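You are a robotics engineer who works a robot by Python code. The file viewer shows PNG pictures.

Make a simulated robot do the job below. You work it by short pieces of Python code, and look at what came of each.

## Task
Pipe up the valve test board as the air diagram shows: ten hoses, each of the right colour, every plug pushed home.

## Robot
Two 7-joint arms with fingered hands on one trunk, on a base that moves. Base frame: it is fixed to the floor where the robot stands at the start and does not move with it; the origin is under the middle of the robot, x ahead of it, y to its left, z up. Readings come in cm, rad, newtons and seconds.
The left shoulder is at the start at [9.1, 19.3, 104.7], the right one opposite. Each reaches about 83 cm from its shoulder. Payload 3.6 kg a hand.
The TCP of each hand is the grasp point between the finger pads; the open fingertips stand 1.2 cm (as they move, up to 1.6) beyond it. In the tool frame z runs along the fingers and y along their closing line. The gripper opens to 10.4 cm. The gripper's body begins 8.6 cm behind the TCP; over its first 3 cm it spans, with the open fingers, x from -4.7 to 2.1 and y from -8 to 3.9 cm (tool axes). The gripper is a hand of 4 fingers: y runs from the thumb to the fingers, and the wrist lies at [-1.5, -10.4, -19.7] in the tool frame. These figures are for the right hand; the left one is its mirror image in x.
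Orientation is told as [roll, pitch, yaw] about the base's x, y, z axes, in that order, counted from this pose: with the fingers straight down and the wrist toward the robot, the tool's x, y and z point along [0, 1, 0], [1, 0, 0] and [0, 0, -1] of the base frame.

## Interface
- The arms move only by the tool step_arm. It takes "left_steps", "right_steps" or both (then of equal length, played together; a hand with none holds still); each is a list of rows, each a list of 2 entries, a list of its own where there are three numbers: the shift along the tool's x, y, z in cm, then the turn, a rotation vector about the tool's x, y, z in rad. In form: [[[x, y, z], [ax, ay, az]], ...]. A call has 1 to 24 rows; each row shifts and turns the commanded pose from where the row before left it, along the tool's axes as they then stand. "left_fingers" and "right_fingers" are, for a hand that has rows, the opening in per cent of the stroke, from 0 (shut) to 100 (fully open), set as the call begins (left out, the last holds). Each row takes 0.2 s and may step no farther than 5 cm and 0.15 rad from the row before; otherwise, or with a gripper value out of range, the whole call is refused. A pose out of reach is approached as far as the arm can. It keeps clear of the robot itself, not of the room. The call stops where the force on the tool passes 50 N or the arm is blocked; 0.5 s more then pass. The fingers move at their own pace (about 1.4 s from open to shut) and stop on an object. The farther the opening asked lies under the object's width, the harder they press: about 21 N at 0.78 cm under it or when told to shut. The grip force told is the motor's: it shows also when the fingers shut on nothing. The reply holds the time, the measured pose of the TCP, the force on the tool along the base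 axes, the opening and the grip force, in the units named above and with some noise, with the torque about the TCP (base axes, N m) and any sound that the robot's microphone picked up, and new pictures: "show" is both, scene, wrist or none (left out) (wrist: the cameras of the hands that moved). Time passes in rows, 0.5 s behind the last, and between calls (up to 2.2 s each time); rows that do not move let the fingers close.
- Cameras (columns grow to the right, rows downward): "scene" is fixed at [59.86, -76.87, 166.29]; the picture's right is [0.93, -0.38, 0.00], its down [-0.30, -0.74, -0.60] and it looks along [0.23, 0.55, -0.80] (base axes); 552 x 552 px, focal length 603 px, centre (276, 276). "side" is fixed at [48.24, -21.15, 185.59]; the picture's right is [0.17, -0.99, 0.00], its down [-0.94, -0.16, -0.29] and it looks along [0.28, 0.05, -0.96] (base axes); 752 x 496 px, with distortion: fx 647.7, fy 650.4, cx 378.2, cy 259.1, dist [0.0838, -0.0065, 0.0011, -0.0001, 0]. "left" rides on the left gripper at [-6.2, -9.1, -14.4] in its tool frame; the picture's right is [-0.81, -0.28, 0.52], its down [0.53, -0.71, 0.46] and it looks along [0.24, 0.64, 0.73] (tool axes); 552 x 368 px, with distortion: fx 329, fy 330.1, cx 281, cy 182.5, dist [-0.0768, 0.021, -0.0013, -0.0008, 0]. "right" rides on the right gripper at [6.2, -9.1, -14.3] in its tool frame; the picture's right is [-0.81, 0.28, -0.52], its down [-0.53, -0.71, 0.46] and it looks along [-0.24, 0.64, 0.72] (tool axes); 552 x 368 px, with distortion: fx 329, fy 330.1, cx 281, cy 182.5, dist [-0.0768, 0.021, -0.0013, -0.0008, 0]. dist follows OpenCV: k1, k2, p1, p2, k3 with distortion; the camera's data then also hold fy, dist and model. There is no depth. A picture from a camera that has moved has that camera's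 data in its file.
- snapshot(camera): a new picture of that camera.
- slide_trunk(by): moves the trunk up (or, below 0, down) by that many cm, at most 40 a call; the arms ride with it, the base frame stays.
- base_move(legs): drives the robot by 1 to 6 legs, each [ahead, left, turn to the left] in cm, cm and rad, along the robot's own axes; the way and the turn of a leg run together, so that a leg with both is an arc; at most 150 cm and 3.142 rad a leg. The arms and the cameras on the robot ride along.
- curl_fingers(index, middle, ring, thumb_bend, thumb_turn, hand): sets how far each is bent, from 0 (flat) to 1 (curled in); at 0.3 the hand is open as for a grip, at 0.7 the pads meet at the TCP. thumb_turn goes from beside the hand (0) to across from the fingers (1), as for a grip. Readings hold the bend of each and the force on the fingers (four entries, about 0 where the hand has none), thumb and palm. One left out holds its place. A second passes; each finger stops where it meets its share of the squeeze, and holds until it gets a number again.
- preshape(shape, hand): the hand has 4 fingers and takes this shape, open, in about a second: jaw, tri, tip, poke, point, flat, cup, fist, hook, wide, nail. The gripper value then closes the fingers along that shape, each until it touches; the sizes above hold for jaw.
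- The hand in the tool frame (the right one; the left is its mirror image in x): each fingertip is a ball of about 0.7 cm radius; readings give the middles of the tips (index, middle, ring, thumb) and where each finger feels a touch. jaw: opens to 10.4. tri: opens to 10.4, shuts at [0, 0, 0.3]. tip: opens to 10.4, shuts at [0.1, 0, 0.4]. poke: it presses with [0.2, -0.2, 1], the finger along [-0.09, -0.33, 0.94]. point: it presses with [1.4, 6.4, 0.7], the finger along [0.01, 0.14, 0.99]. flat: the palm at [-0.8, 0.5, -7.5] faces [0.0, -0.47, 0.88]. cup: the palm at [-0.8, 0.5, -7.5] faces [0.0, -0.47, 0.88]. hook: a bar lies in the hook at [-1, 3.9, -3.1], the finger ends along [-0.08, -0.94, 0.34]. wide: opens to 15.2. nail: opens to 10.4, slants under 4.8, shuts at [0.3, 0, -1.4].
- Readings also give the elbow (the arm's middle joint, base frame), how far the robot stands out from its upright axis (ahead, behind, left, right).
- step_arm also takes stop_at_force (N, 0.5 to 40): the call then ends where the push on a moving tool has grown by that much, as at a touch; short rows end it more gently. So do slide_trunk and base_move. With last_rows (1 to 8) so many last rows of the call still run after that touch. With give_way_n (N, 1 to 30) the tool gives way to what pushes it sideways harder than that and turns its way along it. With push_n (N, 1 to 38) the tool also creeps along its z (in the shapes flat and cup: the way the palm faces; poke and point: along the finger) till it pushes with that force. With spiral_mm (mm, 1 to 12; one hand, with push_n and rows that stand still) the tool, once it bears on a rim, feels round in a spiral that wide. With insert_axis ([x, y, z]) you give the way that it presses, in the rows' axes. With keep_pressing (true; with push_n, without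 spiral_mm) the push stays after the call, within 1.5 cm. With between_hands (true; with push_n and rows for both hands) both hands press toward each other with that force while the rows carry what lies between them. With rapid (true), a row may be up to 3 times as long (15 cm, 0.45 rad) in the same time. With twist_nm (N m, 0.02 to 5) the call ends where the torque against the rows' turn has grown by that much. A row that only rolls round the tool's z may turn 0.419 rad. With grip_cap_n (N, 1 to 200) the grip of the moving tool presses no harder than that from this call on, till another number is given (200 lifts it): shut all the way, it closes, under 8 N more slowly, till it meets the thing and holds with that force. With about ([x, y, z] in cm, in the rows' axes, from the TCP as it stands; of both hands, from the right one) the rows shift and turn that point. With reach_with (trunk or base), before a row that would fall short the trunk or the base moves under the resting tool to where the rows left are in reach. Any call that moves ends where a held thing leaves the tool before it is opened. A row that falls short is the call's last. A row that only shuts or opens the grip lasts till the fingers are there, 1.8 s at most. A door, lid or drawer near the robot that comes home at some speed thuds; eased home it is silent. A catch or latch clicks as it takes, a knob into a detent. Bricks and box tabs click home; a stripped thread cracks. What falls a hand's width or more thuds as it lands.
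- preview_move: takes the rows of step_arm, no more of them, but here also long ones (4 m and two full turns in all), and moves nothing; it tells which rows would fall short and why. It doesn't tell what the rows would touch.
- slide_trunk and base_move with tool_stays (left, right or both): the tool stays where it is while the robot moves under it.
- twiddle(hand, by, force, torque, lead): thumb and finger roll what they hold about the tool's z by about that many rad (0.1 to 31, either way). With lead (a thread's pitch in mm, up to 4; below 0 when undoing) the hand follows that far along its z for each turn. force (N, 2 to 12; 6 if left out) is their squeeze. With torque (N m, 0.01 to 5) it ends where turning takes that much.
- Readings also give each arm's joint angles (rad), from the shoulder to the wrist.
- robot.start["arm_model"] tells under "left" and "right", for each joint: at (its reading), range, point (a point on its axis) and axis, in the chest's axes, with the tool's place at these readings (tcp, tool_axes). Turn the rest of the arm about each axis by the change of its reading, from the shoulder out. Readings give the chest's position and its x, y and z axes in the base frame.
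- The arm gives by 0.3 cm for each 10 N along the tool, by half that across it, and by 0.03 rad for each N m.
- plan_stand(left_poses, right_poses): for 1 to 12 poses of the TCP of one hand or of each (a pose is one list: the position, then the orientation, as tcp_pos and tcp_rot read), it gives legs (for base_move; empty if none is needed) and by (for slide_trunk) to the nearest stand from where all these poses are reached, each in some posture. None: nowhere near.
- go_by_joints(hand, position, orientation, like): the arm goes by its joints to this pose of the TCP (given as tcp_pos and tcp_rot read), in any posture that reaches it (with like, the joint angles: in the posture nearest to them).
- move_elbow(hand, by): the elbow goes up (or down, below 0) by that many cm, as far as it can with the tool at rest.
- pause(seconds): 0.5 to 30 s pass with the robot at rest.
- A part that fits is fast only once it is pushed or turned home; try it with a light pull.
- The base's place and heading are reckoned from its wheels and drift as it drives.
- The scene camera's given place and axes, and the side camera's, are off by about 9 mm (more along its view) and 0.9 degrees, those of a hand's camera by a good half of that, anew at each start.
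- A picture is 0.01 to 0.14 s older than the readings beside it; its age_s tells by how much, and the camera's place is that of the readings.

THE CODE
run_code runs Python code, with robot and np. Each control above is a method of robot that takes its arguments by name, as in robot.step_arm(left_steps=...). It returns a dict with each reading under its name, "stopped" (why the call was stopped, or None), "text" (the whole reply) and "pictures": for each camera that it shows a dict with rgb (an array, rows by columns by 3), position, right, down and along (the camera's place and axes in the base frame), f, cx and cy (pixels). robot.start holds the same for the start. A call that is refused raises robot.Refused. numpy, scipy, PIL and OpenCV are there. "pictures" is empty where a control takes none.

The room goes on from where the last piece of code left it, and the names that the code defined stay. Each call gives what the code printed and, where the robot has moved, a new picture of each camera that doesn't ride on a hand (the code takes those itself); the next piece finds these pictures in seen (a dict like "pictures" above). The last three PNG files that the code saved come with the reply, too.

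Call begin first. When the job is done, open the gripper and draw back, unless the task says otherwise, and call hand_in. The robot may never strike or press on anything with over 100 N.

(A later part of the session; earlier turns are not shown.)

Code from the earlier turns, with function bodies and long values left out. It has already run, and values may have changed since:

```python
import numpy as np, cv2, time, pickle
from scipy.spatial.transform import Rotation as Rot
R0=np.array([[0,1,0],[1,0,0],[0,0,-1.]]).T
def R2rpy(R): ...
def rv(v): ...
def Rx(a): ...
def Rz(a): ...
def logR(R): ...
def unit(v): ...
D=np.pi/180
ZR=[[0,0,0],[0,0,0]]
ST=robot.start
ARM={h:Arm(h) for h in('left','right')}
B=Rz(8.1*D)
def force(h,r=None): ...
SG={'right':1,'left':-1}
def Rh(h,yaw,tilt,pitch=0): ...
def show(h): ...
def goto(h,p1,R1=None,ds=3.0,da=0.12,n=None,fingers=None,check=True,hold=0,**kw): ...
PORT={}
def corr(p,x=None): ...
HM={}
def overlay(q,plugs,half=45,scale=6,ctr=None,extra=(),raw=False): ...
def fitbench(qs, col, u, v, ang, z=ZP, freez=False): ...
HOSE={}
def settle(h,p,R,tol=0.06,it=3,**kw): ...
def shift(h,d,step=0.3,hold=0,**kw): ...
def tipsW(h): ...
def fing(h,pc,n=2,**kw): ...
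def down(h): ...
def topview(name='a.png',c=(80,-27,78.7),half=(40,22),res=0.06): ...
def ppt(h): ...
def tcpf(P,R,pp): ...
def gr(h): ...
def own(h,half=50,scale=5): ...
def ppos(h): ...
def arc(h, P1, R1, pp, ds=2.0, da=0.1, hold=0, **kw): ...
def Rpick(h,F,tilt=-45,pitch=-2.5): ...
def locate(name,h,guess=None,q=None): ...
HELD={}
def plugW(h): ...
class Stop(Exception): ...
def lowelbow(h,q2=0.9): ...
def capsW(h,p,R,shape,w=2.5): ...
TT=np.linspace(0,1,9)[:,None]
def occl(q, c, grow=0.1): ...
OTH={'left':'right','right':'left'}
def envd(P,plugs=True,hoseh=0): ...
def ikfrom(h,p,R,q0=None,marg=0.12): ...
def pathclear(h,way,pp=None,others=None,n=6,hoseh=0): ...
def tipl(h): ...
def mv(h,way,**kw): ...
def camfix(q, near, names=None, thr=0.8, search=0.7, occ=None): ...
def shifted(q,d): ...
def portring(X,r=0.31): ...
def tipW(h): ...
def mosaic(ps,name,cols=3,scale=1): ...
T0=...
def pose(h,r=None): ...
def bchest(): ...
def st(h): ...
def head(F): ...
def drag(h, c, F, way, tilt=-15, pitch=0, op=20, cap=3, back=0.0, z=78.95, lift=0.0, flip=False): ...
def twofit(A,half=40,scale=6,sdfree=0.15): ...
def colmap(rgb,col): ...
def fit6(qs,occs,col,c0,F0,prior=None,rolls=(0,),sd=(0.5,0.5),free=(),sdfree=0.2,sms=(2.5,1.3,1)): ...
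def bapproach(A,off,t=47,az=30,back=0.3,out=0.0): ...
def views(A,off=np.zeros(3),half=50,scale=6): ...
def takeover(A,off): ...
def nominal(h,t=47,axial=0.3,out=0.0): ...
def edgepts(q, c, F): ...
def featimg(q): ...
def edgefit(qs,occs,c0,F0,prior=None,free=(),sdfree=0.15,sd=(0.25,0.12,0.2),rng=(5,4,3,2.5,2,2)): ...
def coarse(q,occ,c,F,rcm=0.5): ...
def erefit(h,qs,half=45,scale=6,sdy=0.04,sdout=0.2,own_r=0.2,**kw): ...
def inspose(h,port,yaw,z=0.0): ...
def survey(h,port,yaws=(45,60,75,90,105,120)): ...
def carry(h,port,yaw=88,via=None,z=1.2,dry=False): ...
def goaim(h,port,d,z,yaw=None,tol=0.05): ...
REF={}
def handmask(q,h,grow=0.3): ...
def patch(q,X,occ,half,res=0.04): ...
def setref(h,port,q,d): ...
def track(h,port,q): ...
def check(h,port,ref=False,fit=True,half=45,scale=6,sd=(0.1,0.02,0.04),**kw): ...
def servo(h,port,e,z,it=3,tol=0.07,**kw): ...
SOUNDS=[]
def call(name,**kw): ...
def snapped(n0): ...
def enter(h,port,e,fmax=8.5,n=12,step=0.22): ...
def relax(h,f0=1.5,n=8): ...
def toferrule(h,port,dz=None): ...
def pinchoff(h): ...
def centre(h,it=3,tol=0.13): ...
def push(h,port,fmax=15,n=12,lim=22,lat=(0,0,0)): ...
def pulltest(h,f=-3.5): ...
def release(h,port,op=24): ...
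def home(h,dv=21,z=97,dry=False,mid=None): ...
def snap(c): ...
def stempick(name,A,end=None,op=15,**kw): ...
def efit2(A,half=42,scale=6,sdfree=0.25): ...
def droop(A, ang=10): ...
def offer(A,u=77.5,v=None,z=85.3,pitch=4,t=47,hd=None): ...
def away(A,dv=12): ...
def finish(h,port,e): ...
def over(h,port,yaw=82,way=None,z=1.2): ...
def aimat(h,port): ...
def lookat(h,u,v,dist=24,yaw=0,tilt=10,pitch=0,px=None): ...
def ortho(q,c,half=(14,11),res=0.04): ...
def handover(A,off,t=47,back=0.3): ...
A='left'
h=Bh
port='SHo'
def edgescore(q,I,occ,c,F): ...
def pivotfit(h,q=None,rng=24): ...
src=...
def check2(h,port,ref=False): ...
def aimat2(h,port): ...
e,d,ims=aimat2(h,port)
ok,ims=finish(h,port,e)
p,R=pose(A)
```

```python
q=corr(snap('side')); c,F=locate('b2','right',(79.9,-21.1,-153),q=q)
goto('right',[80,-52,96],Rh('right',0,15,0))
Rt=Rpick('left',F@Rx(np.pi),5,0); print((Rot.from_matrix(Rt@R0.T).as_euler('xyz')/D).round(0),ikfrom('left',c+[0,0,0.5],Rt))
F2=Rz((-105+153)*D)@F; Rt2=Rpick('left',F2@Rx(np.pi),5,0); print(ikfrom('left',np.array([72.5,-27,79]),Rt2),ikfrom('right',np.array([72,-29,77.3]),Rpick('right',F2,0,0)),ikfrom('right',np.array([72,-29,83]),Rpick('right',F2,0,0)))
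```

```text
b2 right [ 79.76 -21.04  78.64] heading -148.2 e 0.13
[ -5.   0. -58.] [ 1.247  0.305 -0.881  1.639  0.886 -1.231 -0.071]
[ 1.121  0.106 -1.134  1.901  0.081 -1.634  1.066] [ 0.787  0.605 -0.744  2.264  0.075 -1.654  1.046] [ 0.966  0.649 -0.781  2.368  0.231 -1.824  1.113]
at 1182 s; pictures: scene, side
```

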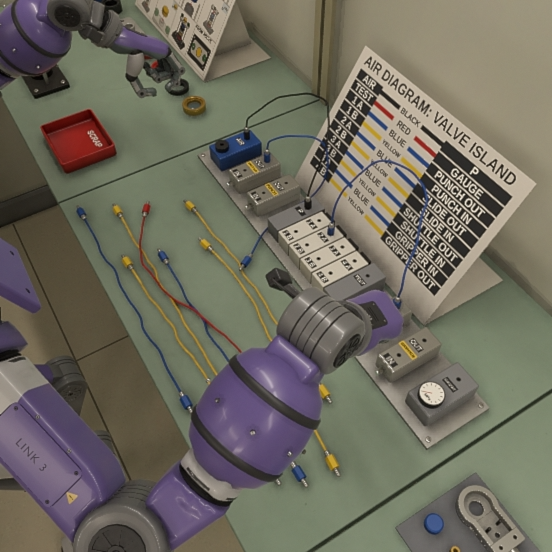

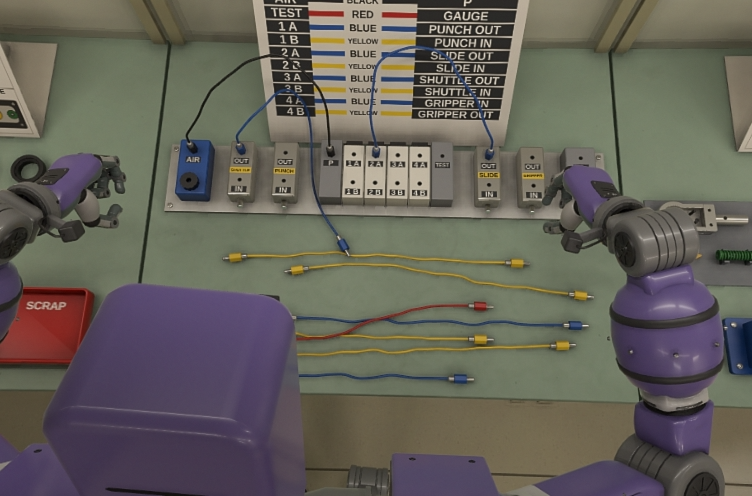

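```python
ims=drag('left',c,F,[(80.9,-23.5,-128),(81.0,-27,-108),(80.8,-31,-100)],pitch=-5,op=17,tilt=5,back=0.3,flip=True,lift=0.3)
goto('left',[80,-12,92],Rh('left',15,15,0))
q=corr(snap('side')); c,F=locate('b2','right',(80.8,-31,-102),q=q); ims+=[overlay(q,[(c,F)],40,6)]
mosaic(ims,'a.png',3)
```

```text
clearance (0.39, 't0', 0)
   tips z [79.3  79.11]
  left w 0.75 gf 2.4 ff 2.5 2.5 tips [-0.13  1.02  0.44] [ 0.01 -1.12  0.23] touch [[0.07, 0.64, 0.56], [-0.04, -0.69, 0.7]] F [0.  0.3 0.9]
  left w 0.61 gf 3.2 ff 3.3 4.8 tips [-0.03  1.02  0.37] [ 0.05 -0.84  0.31] touch [[-0.09, 0.56, 0.63], [0.01, -0.39, 0.59]] F [-1.2  0.8  5.7]
   b2 right [ 80.93 -31.05  78.64] heading -101.9 e 0.14
at 1206 s; pictures: scene, side, a.png
```

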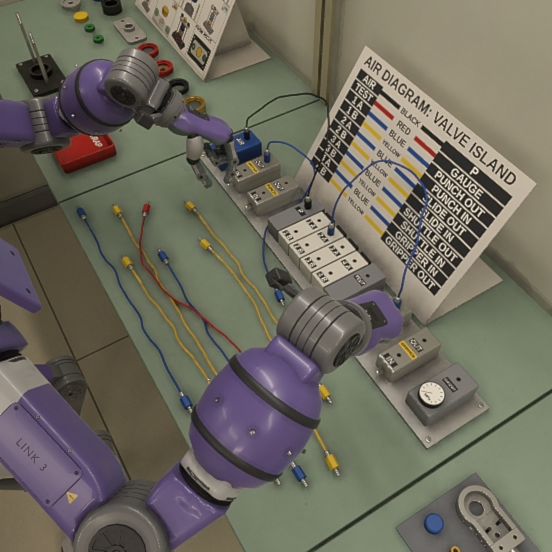

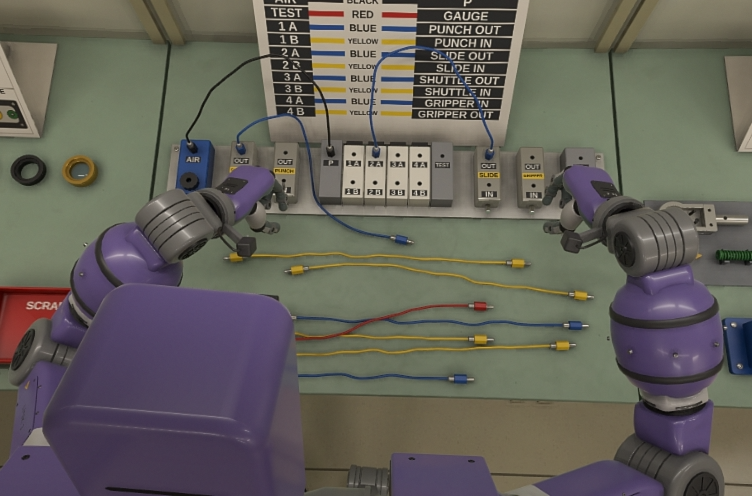

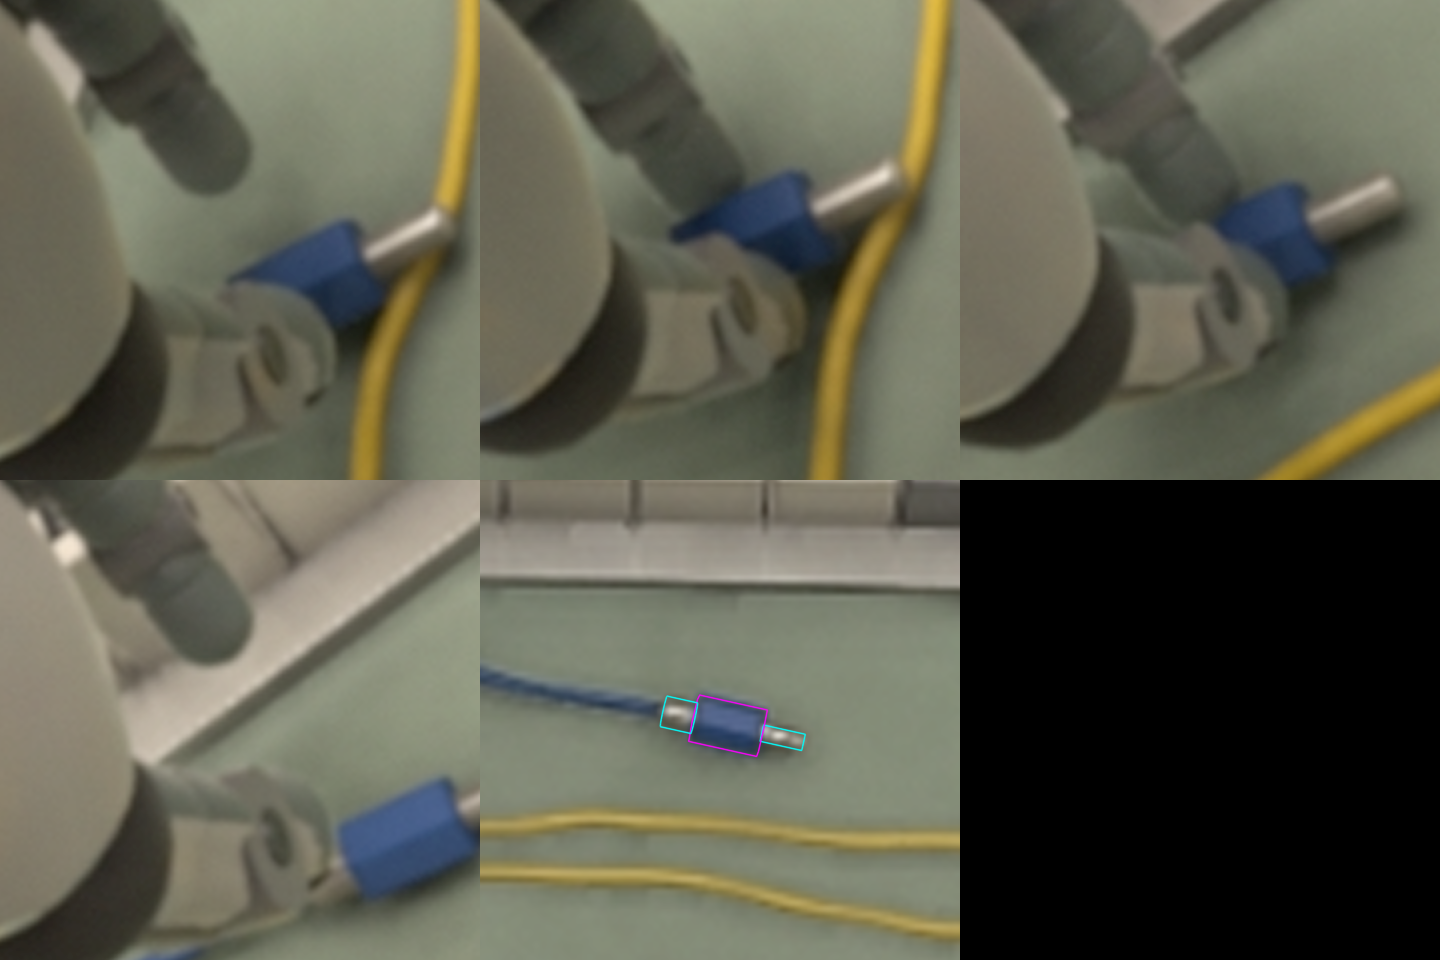

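```python
src='''
def npick(name,h,end=None,tilt=0,pitch=0,op=21,cap=5,back=0.3,side=0.0,flip=False,zmax=(79.15,79.25),hz=5):
    c,F=HOSE[name][end or h]; col=HOSE[name]['col']; R=Rpick(h,F@Rx(np.pi) if flip else F,tilt,pitch)
    if ST[h+'_shape']!='nail': call('preshape',shape='nail',hand=h)
    fing(h,op,2,grip_cap_n=cap); pp=ppt(h); yv=unit(R[:,1]*[1,1,0])
    P=c-back*F[:,2]+side*yv
    arc(h,P+[0,0,hz],R,pp,ds=3,da=0.13); goto(h,tcpf(P+[0,0,1.8],R,pp),R,hold=2)
    q=corr(snap(h)); occ=occl(q,c,0.1); HM[h]=occ
    c2,F2,e=fitbench([q],col,c[0],c[1],np.arctan2(F[1,2],F[0,2]),z=c[2]); HM.pop(h); dc=c2-c; print('   own-cam offset',dc.round(2),'dhead %.1f e %.2f'%(head(F2)-head(F),e))
    if np.linalg.norm(dc)<0.7 and e<0.3: c=c+0.75*dc; P=P+0.75*dc; HOSE[name][end or h]=(c,F)
    settle(h,tcpf(P+[0,0,1.6],R,pp),R,tol=0.1,it=2)
    shift(h,[0,0,-1.9],0.15,stop_at_force=3); t=tipsW(h); print('   touch tips z',t[:,2].round(2),'mid off',(t.mean(0)-P).round(2))
    if t[0,2]>zmax[0] or t[1,2]>zmax[1]: raise Stop('tips too high')
    call('step_arm',**{h+'_steps':[ZR]*8,h+'_fingers':0},grip_cap_n=cap,push_n=3,insert_axis=down(h)); print('   shut tips z',tipsW(h)[:,2].round(2))
    tp,tR=pose(h); cc_=c+yv*((ppos(h)-c)@yv)
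    HELD[h]=dict(name=name,col=col,cl=tR.T@(cc_-tp),Fl=tR.T@F)
    shift(h,[0,0,1.2],0.6,hold=1); gr(h)
    return q
def stempick(name,A,end=None,op=15,back=-1.8,**kw):
    c,F=HOSE[name][end or A]; R=Rpick(A,F,kw.get('tilt',0),0); P=c+1.85*F[:,2]; pp=np.array([0.25*SG[A],0,-1.45])
    C=capsW(A,P+[0,0,0.2]-R@pp,R,'nail',3.0); PP=np.concatenate([a+TT*(b-a) for n,a,b,r in C]); rr=np.repeat([x[3] for x in C],len(TT)); cl=(envd(PP)[1:]-rr).min(); print('   pick clearance %.2f'%cl)
    if cl<0.15: raise Stop('no room')
    q0=npick(name,A,end=end,back=back,op=op,**kw); fing(A,0,3,grip_cap_n=8); gr(A)
    t=ST.get(A+'_touch')
    if not(t and t[0] and t[3]): raise Stop('no stem')
    return overlay(q0,[HOSE[name][end or A]],50,5)
'''
open('lib45.py','w').write(src); exec(src)
print(list(HM.keys()))
A='right'; Bh='left'
ims=[stempick('b2',A)]
off,i2=offer(A,v=-30,hd=-98); ims+=i2
mosaic(ims,'a.png',3)
```

```text
['right', 'left']
   pick clearance 0.98
   own-cam offset [0.1  0.01 0.  ] dhead 0.1 e 0.15
   touch tips z [78.74 78.82] mid off [ 0.09 -0.04  0.14]
   shut tips z [78.71 78.8 ]
  right w 0.13 gf 5.0 ff 3.8 3.9 tips [ 0.38  0.65 -1.43] [ 0.31 -1.13 -1.53] touch [[0.42, 0.07, -1.36], [0.29, -0.48, -1.32]] F [-0.3  0.1 -0.8]
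  right w 0.06 gf 7.5 ff 6.0 5.9 tips [ 0.36  0.49 -1.4 ] [ 0.31 -1.13 -1.53] touch [[0.4, 0.0, -1.28], [0.33, -0.51, -1.33]] F [-0.3  0.  -0.2]
  right w 0.00 gf 8.3 ff 5.7 6.0 tips [ 0.36  0.49 -1.4 ] [ 0.29 -0.97 -1.53] touch [[0.38, 0.12, -1.15], [0.29, -0.43, -1.15]] F [-0.2  0.4 -0.1]
   fit right ang -101.9 ydev 4.8 | axial -1.78 out 0.17 y -0.11 | off-flat 25.3 e 0.0096 [0.34]
   B path [7.73, ('t0', 0), 4.79]
   armclear 3.2
   fit right ang -102.8 ydev 4.1 | axial -1.78 out 0.20 y -0.08 | off-flat 25.2 e 0.0082 pitch 6.8 B offset [ 0.02  0.05 -0.02] [0.33 0.  ]
   efit right ang -101.7 ydev 3.0 | axial -1.77 out 0.30 y -0.04 | off-flat 25.9 e 0.30 n 122 pitch 5.7 head -94.9 B offset [ 0.07  0.12 -0.03]
at 1227 s; pictures: scene, side, a.png
```

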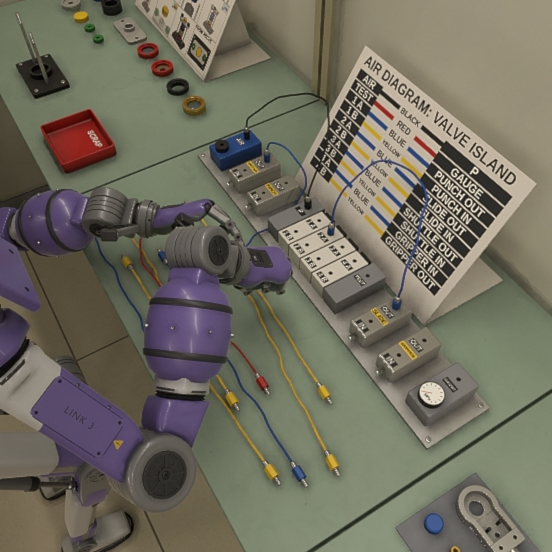

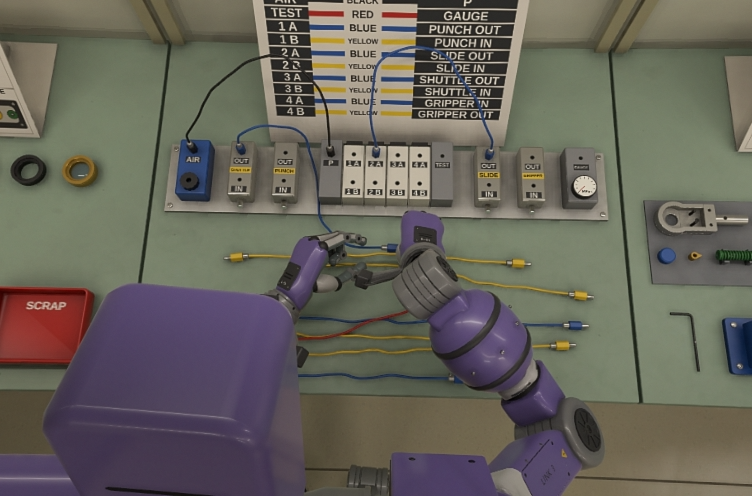

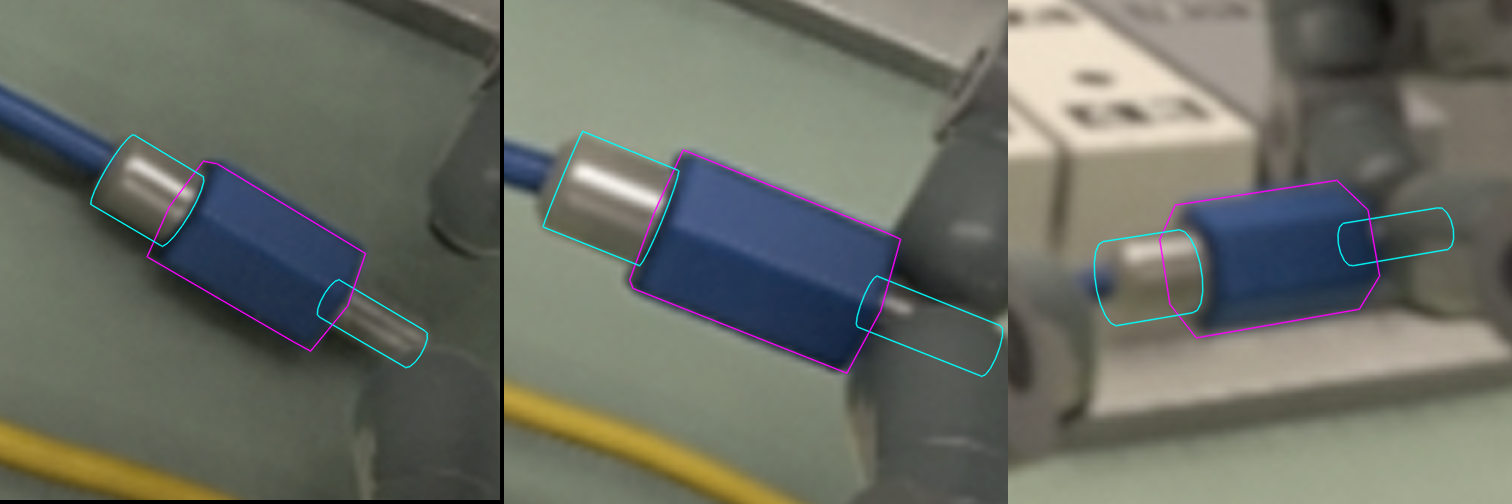

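```python
ims=handover(A,off,t=45); mosaic(ims,'b.png',3)
away(A); show(A)
h=Bh; port='3A'; survey(h,port,(60,70,80,90,100))
```

```text
az 34 clear (0.85, 'i0', 'i0') (5.13, 't0', 0)
   efit right ang -101.2 ydev 3.1 | axial -1.77 out 0.31 y -0.04 | off-flat 26.4 e 0.31 n 116 pitch 5.2 head -94.8 B offset [-0.    0.01 -0.02]
   B off [ 0.   -0.07  0.05] ang 0.7
   armclear 0.8
  left w 0.72 gf 3.2 ff 3.3 2.6 tips [-0.11  1.02  0.43] [-0.02 -1.34  0.33] touch [[-0.1, 0.52, 0.5], [0.0, -0.7, 0.27]] F [0.4 0.2 0.3]
  right w 0.00 gf 8.0 ff 5.3 6.1 tips [ 0.36  0.49 -1.4 ] [ 0.29 -0.97 -1.53] touch [[0.24, 0.08, -1.24], [0.32, -0.52, -1.17]] F [-0.4 -0.3 -0.3]
  left w 0.67 gf 9.4 ff 8.6 8.7 tips [-0.12  0.9   0.42] [-0.06 -1.38  0.29] touch [[-0.12, 0.57, 0.42], [-0.01, -0.74, 0.36]] F [ 0.1 -0.4 -0.1]
  left w 0.67 gf 9.5 ff 8.6 8.7 tips [-0.12  0.9   0.42] [-0.06 -1.38  0.29] touch [[-0.13, 0.48, 0.34], [0.02, -0.79, 0.31]] F [-0.  -0.1 -0.2]
   efit left ang 44.2 ydev -1.0 | axial 0.25 out -0.08 y 0.09 | off-flat 0.8 e 0.36 n 110 [array([ 0.04, -0.01,  0.02])]
  goto right off by 0.32 cm 0.006 rad
right pos [ 79.   -46.04  94.73] tilt,pitch,yaw [15.2 -0.1 -4.7] F [ 0.3  0.2 -1. ] w 1.76 gf 0.0 q [ 0.9   1.   -0.03  2.06  1.07 -1.46  0.63]
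60 (0.92, 't0', 1) (1.9, 'i1', 1) (1.9, 'i1', 1) [ 1.62 -0.09 -1.28  1.13  0.2  -1.03  0.04] [ 1.75 -0.06 -1.5   1.14  0.33 -0.99  0.21]
70 (0.92, 't0', 1) (1.6, 't1', 14) (1.6, 't1', 16) [ 1.69  0.01 -1.4   1.2   0.38 -0.87 -0.04] [ 1.76  0.02 -1.5   1.2   0.42 -0.85  0.05]
80 (0.92, 't0', 1) (1.16, 't1', 14) (1.16, 't1', 16) [ 1.8   0.09 -1.56  1.23  0.59 -0.68 -0.12] [ 1.76  0.09 -1.5   1.23  0.58 -0.7  -0.17]
90 (0.74, 't1', 14) (0.74, 't1', 14) (0.74, 't1', 16) [ 1.99  0.11 -1.85  1.21  0.87 -0.39 -0.18] [ 1.8   0.13 -1.54  1.21  0.86 -0.54 -0.47]
100 (0.36, 't1', 14) (0.36, 't1', 14) (0.36, 't1', 16) [ 2.24 -0.02 -2.36  1.15  0.96  0.06  0.11] [ 1.85  0.15 -1.6   1.15  1.34 -0.43 -0.96]
at 1241 s; pictures: scene, side, b.png
```

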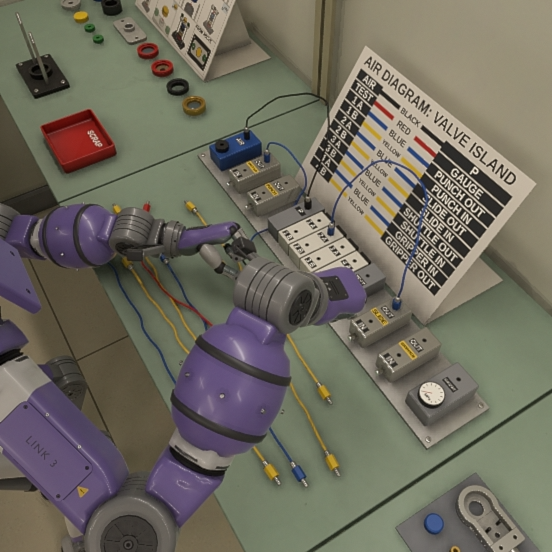

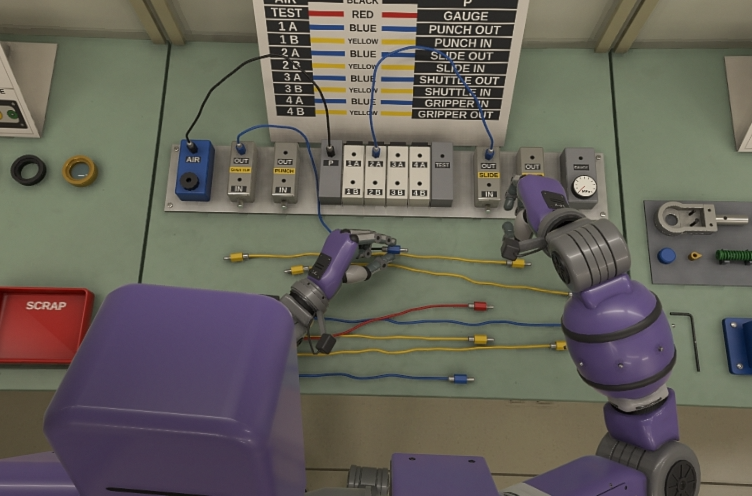

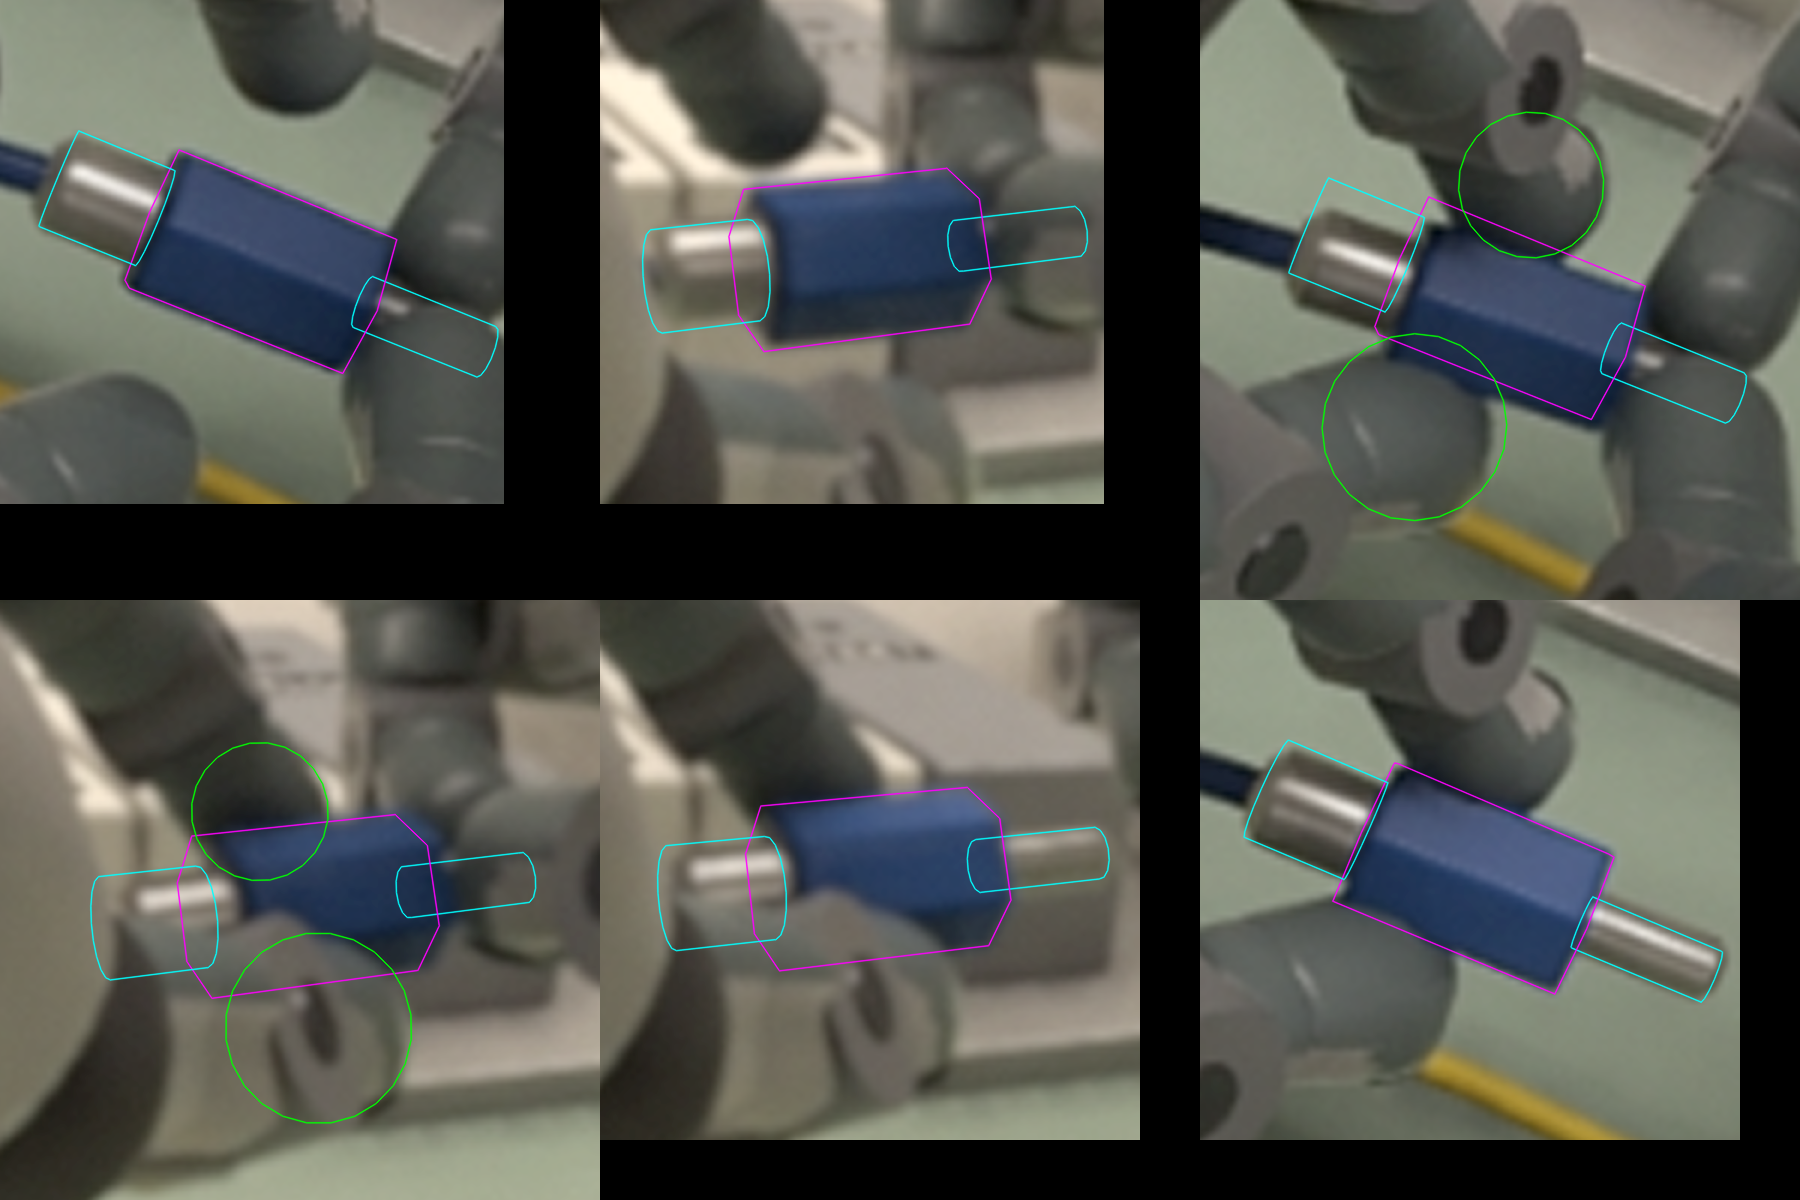

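```python
src='''
def over(h,port,yaw=82,way=None,z=1.2,last=(0,0,4)):
    p,R=inspose(h,port,yaw,z); pp=ppt(h); P=p+R@pp; R0_=pose(h)[1]; w=logR(R0_.T@R); HELD[h].setdefault('ref',(HELD[h]['cl'].copy(),HELD[h]['Fl'].copy()))
    W=[(np.array(X,float),R0_@rv(w*s)) for X,s in way]+[(P+last,R),(P,R)]
    print('   path',pathclear(h,W,pp,hoseh=9)); mv(h,W,ds=1.3,da=0.08,hold=2); gr(h); show(h)
    ims=pivotfit(h,rng=16); a=plugW(h)[1][:,2]; return ims
'''
open('lib46.py','w').write(src); exec(src)
ims=over(h,port,75,[((82,-32,92),0.3),((89,-34,97),0.7),((93,-32,95),1)])
e,d,i2=aimat(h,port); ims+=i2
mosaic(ims,'a.png',3)
```

```text
path [1.48, ('t0', 17), 8.65]
  left w 0.46 gf 8.9 ff 9.1 9.1 tips [-0.12  0.96  0.58] [ 0.06 -1.38  0.29] touch [[-0.12, 0.49, 0.54], [-0.02, -0.83, 0.34]] F [ 0.1 -0.  -0.2]
left pos [ 94.97 -30.24  86.58] tilt,pitch,yaw [ 44.2  -0.7 -75.1] F [ 0.1 -0.  -0.2] w 0.46 gf 8.9 q [ 1.67  0.04 -1.32  1.24  0.45 -0.85 -0.2 ]
   pivot [(0.4, np.float64(-2.0), 0, -0.075), (0.398, np.float64(0.0), 0, -0.075), (0.396, np.float64(-4.0), 0, 0)]
   efit left ang 41.7 ydev -0.5 | axial 0.24 out -0.11 y 0.03 | off-flat 3.3 e 0.44 n 54 []
   efit left ang 41.3 ydev -0.1 | axial 0.25 out -0.06 y 0.06 | off-flat 3.2 e 0.52 n 54 []
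   cam shift [-0.11  0.06 -0.04] ['2B', '3A', '3B', '4A', '4B', 'TEST'] tip-port [0.12 0.13 1.12] axis [ 0.053  0.002 -0.999]
   efit left ang 41.4 ydev -0.1 | axial 0.27 out -0.04 y 0.07 | off-flat 3.4 e 0.36 n 53 []
   cam shift [-0.03  0.01 -0.04] 0.96 tip-port [0.12 0.08 1.08] axis [-0.003  0.003 -1.   ]
   efit left ang 41.4 ydev -0.1 | axial 0.26 out -0.04 y 0.06 | off-flat 4.1 e 0.42 n 54 []
   cam shift [-0.06 -0.11 -0.04] 0.97 tip-port [0.04 0.04 0.36] axis [-0.004  0.003 -1.   ]
at 1250 s; pictures: scene, side, a.png
```

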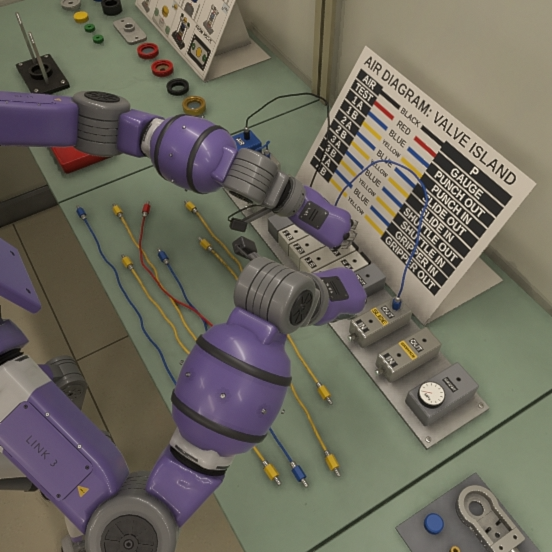

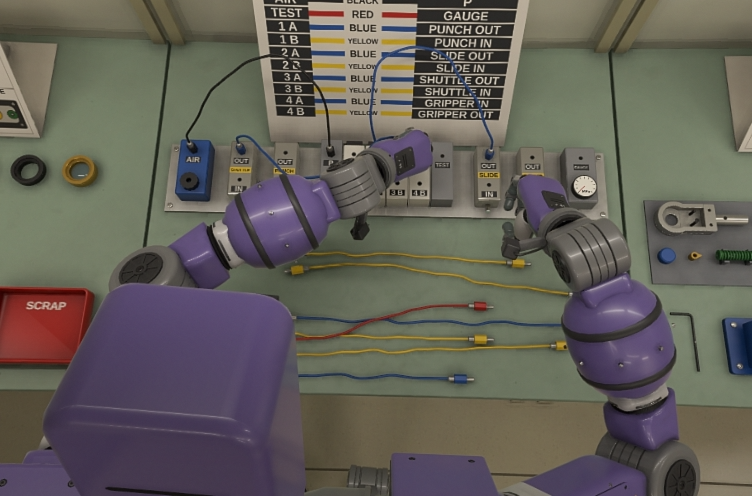

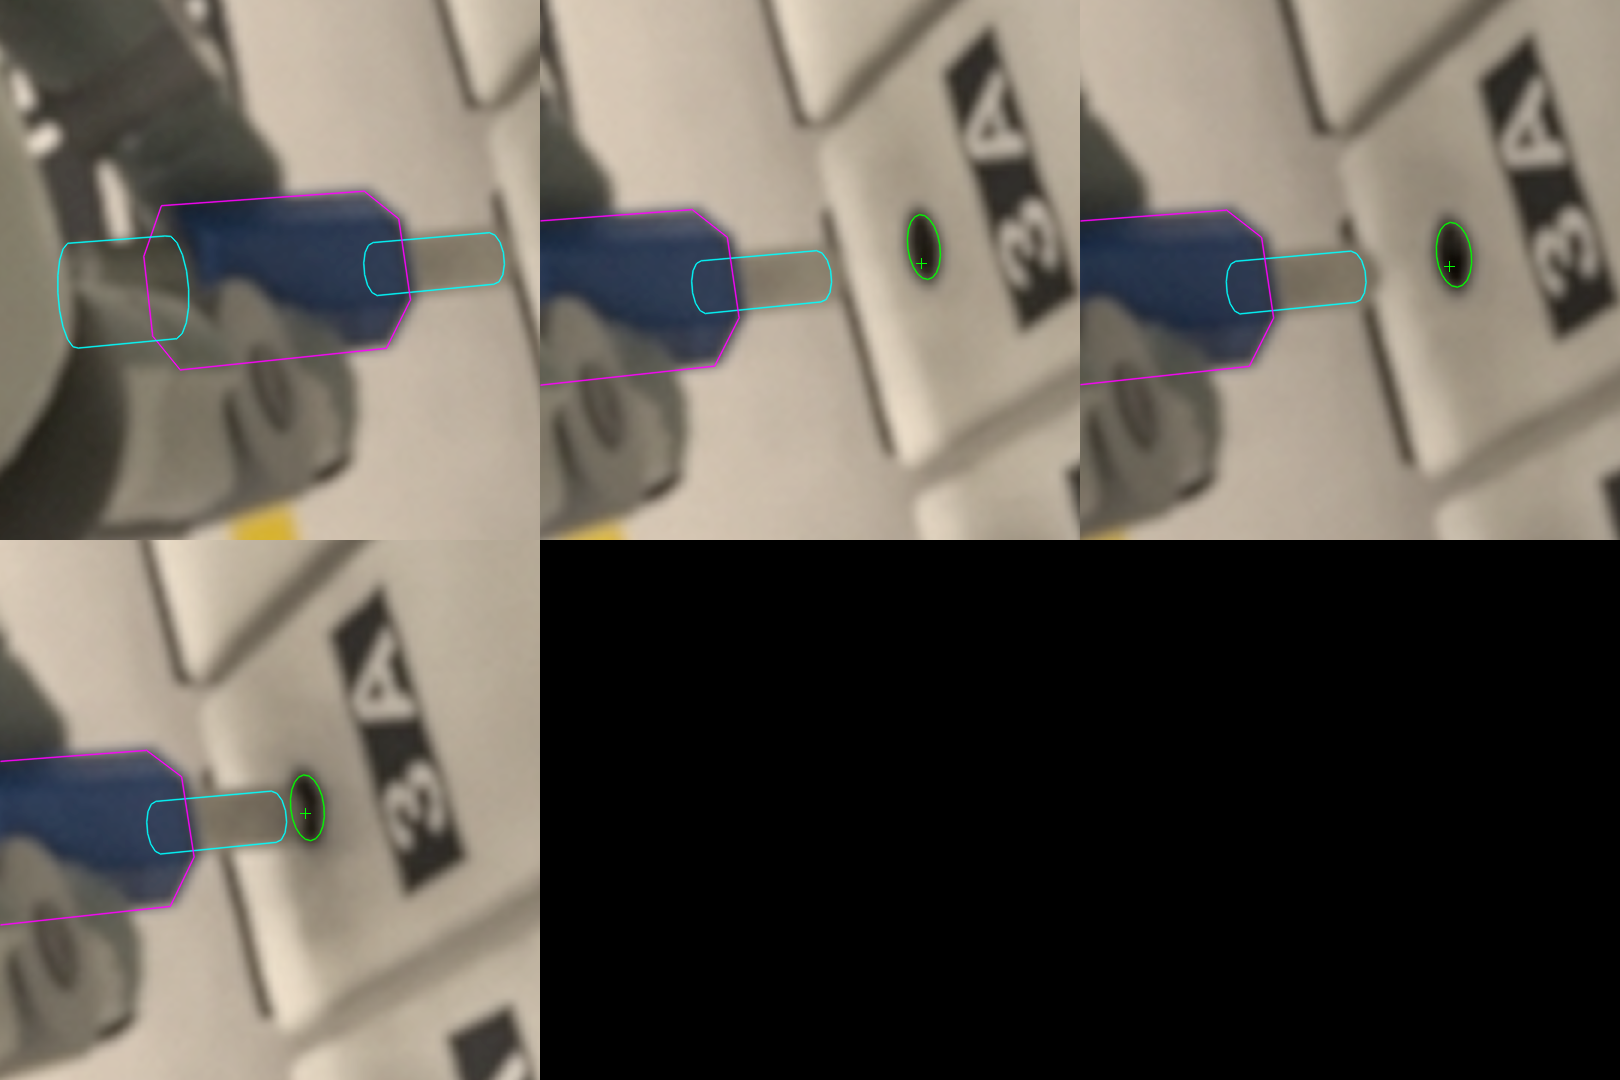

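```python
src='''
def enter(h,port,e,fmax=8.0,n=12,step=0.22,bias=np.zeros(3)):
    X=PORT[port]; n0=len(SOUNDS); ims=[]; lat=np.array([-e[0],-e[1],0])*0.7+bias
    for i in range(n):
        shift(h,lat+[0,0,-step],0.075,hold=2); f=force(h); lat=np.array([f[0],f[1],0])*0.03
        q=corr(snap(h)); d,s=track(h,port,q); d=np.zeros(3) if d is None or s<0.6 else d
        e=tipW(h)+d-X; print('   tip',e.round(2),'F',f.round(1),'w',ST[h+'_grip_width'],'%.2f'%s)
        c,F=plugW(h); ims.append(overlay(shifted(q,d),[(c+d,F)],40,5,ctr=X+[0,0,1],extra=[portring(X)]))
        if snapped(n0) or f[2]>fmax or (f[2]>3.2 and e[2]>-0.17) or (f[2]>5.2 and e[2]>-0.32): break
    return e,d,ims
def finish(h,port,e,retry=(-0.2,0.2)):
    e,d,ims=enter(h,port,e); ims=ims[-1:]
    for s in retry:
        if e[2]<=-0.45: break
        print('   rim; retry',s); relax(h); shift(h,[0,0,0.45],0.15,hold=2); e,d,im=check(h,port); e,d,i2=servo(h,port,e,0.3,it=2,tol=0.1)
        los=unit((PORT[port]-corr(snap(h))['position'])*[1,1,0]); e,d,i2=enter(h,port,e,bias=los*s); ims+=i2[-1:]
    if e[2]>-0.45: print('   NOT IN',e); return False,ims
    ims+=toferrule(h,port); centre(h); r=pinchoff(h); lat=(PORT[port]-d-r[0])*[1,1,0]*0.5
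    if np.linalg.norm(lat)>0.25: lat=unit(lat)*0.25
    ok=push(h,port,lat=lat); ims.append(own(h,50,5)); return ok,ims
def push(h,port,fmax=15,n=12,lim=22,lat=(0,0,0)):
    n0=len(SOUNDS); fing(h,0,2,grip_cap_n=9); lat=np.array(lat,float); after=0
    for i in range(n):
        shift(h,lat+[0,0,-0.27],0.07,hold=2); st(h); f=force(h); lat=np.array([f[0],f[1],0])*0.03; after+=snapped(n0); t=np.array(ST[h+'_fingertips'])
        if (after>1 and f[2]>fmax-1.5) or (after and f[2]>17) or f[2]>lim or t[0,1]-t[3,1]>2.45: break
    return snapped(n0)
'''
open('lib47.py','w').write(src); exec(src)
ok,ims=finish(h,port,e); print(ok)
if ok: ims.append(release(h,port,op=19))
mosaic(ims,'a.png',3)
```

```text
tip [0.04 0.04 0.12] F [-0.3 -0.3 -0. ] w 0.46 0.97
   tip [-0.03 -0.   -0.08] F [ 0.4 -0.5  1. ] w 0.46 0.98
   tip [ 0.08 -0.08 -0.28] F [ 0.2 -0.6  2.9] w 0.46 0.97
   tip [-0.02 -0.06 -0.36] F [ 0.1 -0.5  4.1] w 0.46 0.97
   tip [ 0.02 -0.13 -0.6 ] F [ 0.1 -0.3  4.2] w 0.46 0.96
   tip [ 0.06 -0.17 -0.72] F [ 0.5 -0.2  6.3] w 0.45 0.95
   tip [ 0.01 -0.19 -0.76] F [-0.1  0.7  8.6] w 0.45 0.96
   pp [ 95.02 -30.32  85.61] F [-0.1 -0.6  0.3] w 0.41 ff 3.5 2.4 touch [ 95.23 -30.99  85.36] [ 94.89 -29.85  85.67]
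   pinch off [ 0.01  0.   -0.  ] span 1.23
   pp [ 94.86 -30.07  85.6 ] F [ 0.2 -0.7  3.4] w 0.59 ff 10.6 8.0 touch [ 95.05 -30.72  85.36] [ 94.83 -29.72  85.65]
   pp [ 94.95 -30.12  85.67] F [-0.1 -0.6  6.5] w 0.56 ff 11.0 8.6 touch [ 95.13 -30.74  85.29] [ 94.87 -29.78  85.51]
   pp [ 95.14 -30.33  85.43] F [ 0.2 -2.2  8.8] w 0.56 ff 12.2 8.8 touch [ 95.25 -30.9   85.12] [ 95.02 -29.87  85.39]
   pp [ 94.97 -30.36  85.34] F [ 0.3 -0.3 12.9] w 0.57 ff 12.5 10.8 touch [ 95.15 -30.92  85.01] [ 94.89 -29.9   85.28]
   pp [ 95.02 -30.43  85.2 ] F [ 1.   1.3 15.7] w 0.55 ff 12.5 11.9 touch [ 95.19 -31.08  84.95] [ 94.91 -29.99  85.21]
   pp [ 94.95 -30.31  85.27] F [-0.4  0.  18.5] w 0.52 ff 15.0 11.4 touch [ 95.09 -30.96  84.8 ] [ 94.92 -29.84  85.23]
  [ heard: snap ]
   pp [ 95.2  -30.33  84.73] F [-1.1 -0.7 15.7] w 0.52 ff 9.9 14.0 touch [ 95.34 -30.92  84.46] [ 95.21 -29.71  84.78]
   pp [ 95.1  -30.29  84.64] F [-1.3  0.7 16.8] w 0.59 ff 9.0 15.7 touch [ 95.18 -30.86  84.35] [ 95.08 -29.68  84.65]
True
   pull [ 0.6 -0.1 -0.9] rise 1.00
left pos [ 88.48 -32.06  92.93] tilt,pitch,yaw [ 41.7   0.3 -75. ] F [0.6 0.4 0. ] w 2.17 gf 0.1 q [ 1.74  0.06 -1.29  1.53  0.5  -1.15 -0.1 ]
at 1298 s; pictures: scene, side, a.png
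```

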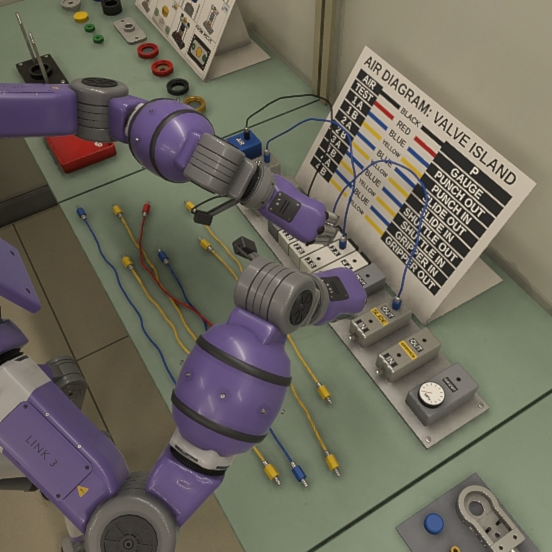

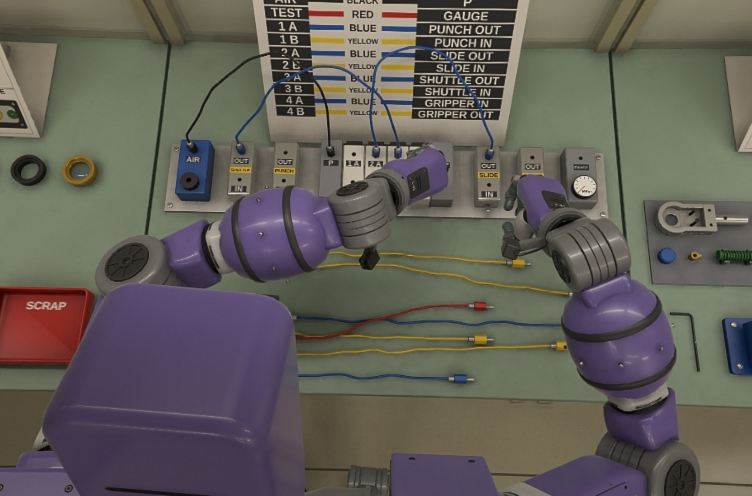

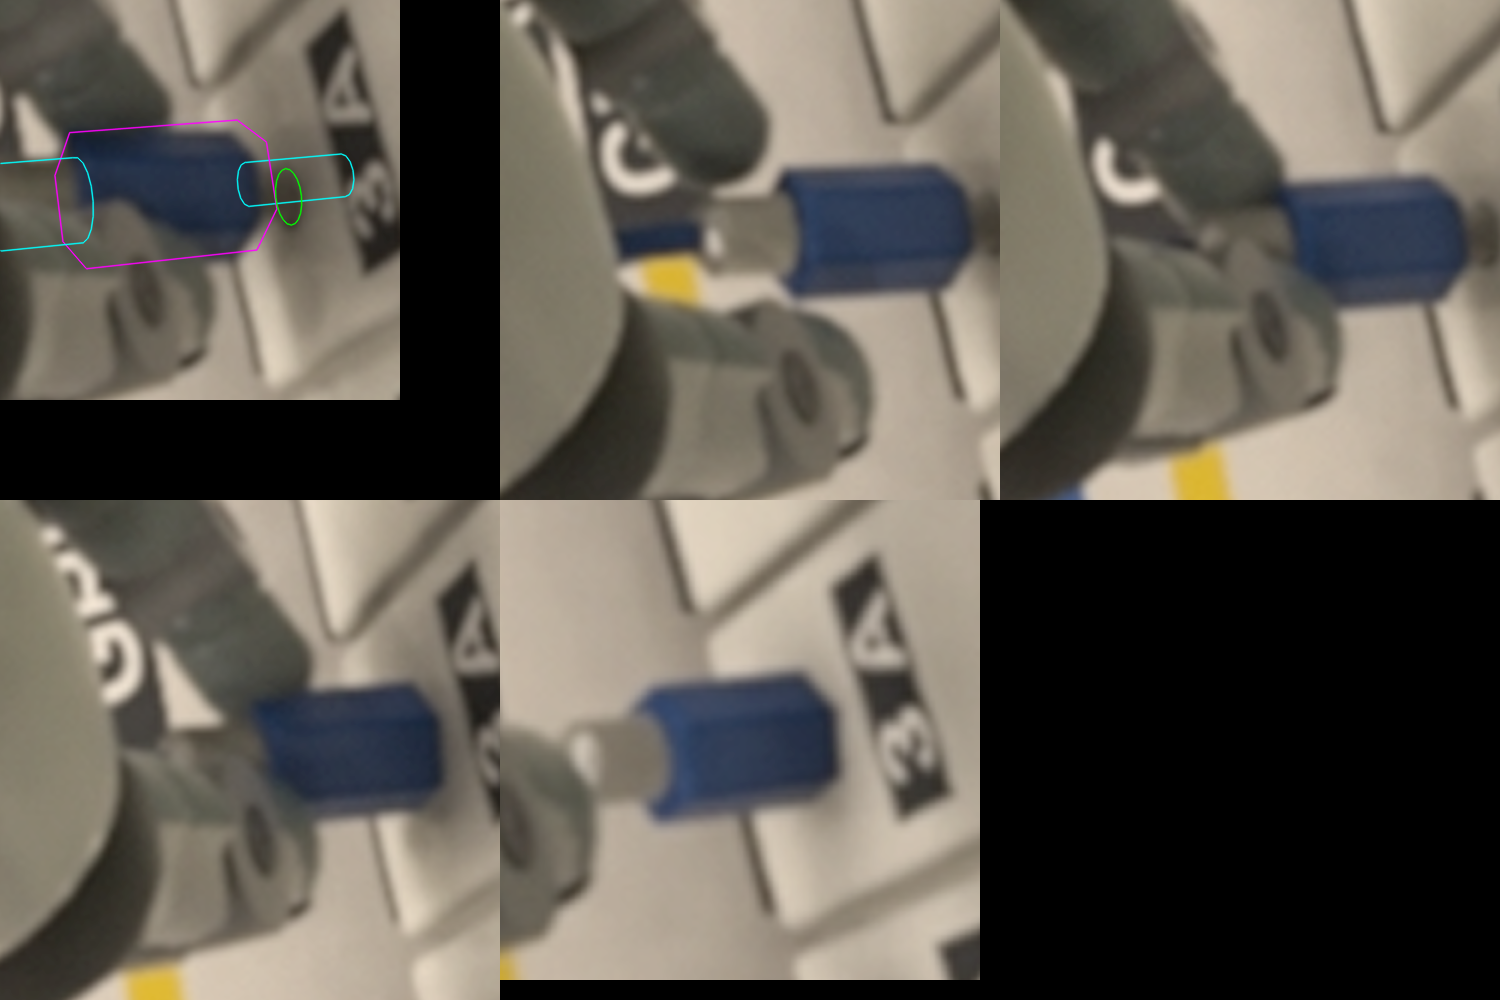

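```python
src='''
def pulltest(h,f=-3.5):
    relax(h); fing(h,0,2,grip_cap_n=9); z0=ppos(h)[2]
    for i in range(5):
        shift(h,[0,0,0.2],0.07,hold=2)
        if force(h)[2]<f: break
    print('   pull',force(h).round(1),'rise %.2f'%(ppos(h)[2]-z0)); shift(h,[0,0,-0.25],0.12,hold=1)
def stand(poses):
    kw={h+'_poses':[(B@np.array(p,float)+T0).tolist()+R2rpy(B@R).tolist() for p,R in L] for h,L in poses.items()}
    r=robot.plan_stand(**kw); print(r['text'][:300]); return r
'''
open('lib48.py','w').write(src); exec(src)
home('left',dv=21,z=96,mid=(82,-15,98))
for x in('left','right'):
    c,F=HOSE['b4'][x]; print(c,head(F)); R=Rpick(x,F,0,0); P=c+1.8*F[:,2]+[0,0,-1.4]
    stand({x:[(P,R),(P+[0,0,5],R)]})
print(ST['trunk travel left (down, up)'],bchest(),ARM['left'].rng)
```

```text
left pos [79.94  5.77 96.22] tilt,pitch,yaw [-15.3   0.2   0.4] F [0.8 0.9 1.1] w 2.17 gf 0.1 q [ 1.17  0.96 -0.36  2.14  1.02 -1.5   0.83]
[57.761  7.084 78.66 ] 89.61029056080731
legs: []
by: 10.0
[ 57.553 -40.819  78.66 ] -90.09993242868237
legs: []
by: 10.0
[-37.1, 16.5] (array([ 34.765, -15.658, 114.88 ]), array([[ 0.863,  0.01 ,  0.504],
       [-0.009,  1.   , -0.005],
       [-0.504,  0.   ,  0.864]])) [[-1.152  2.967]
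 [-0.401  2.566]
 [-2.566  2.566]
 [ 0.035  2.513]
 [-2.862  2.862]
 [-2.007  2.007]
 [-3.002  3.002]]
at 1301 s; pictures: scene, side
```

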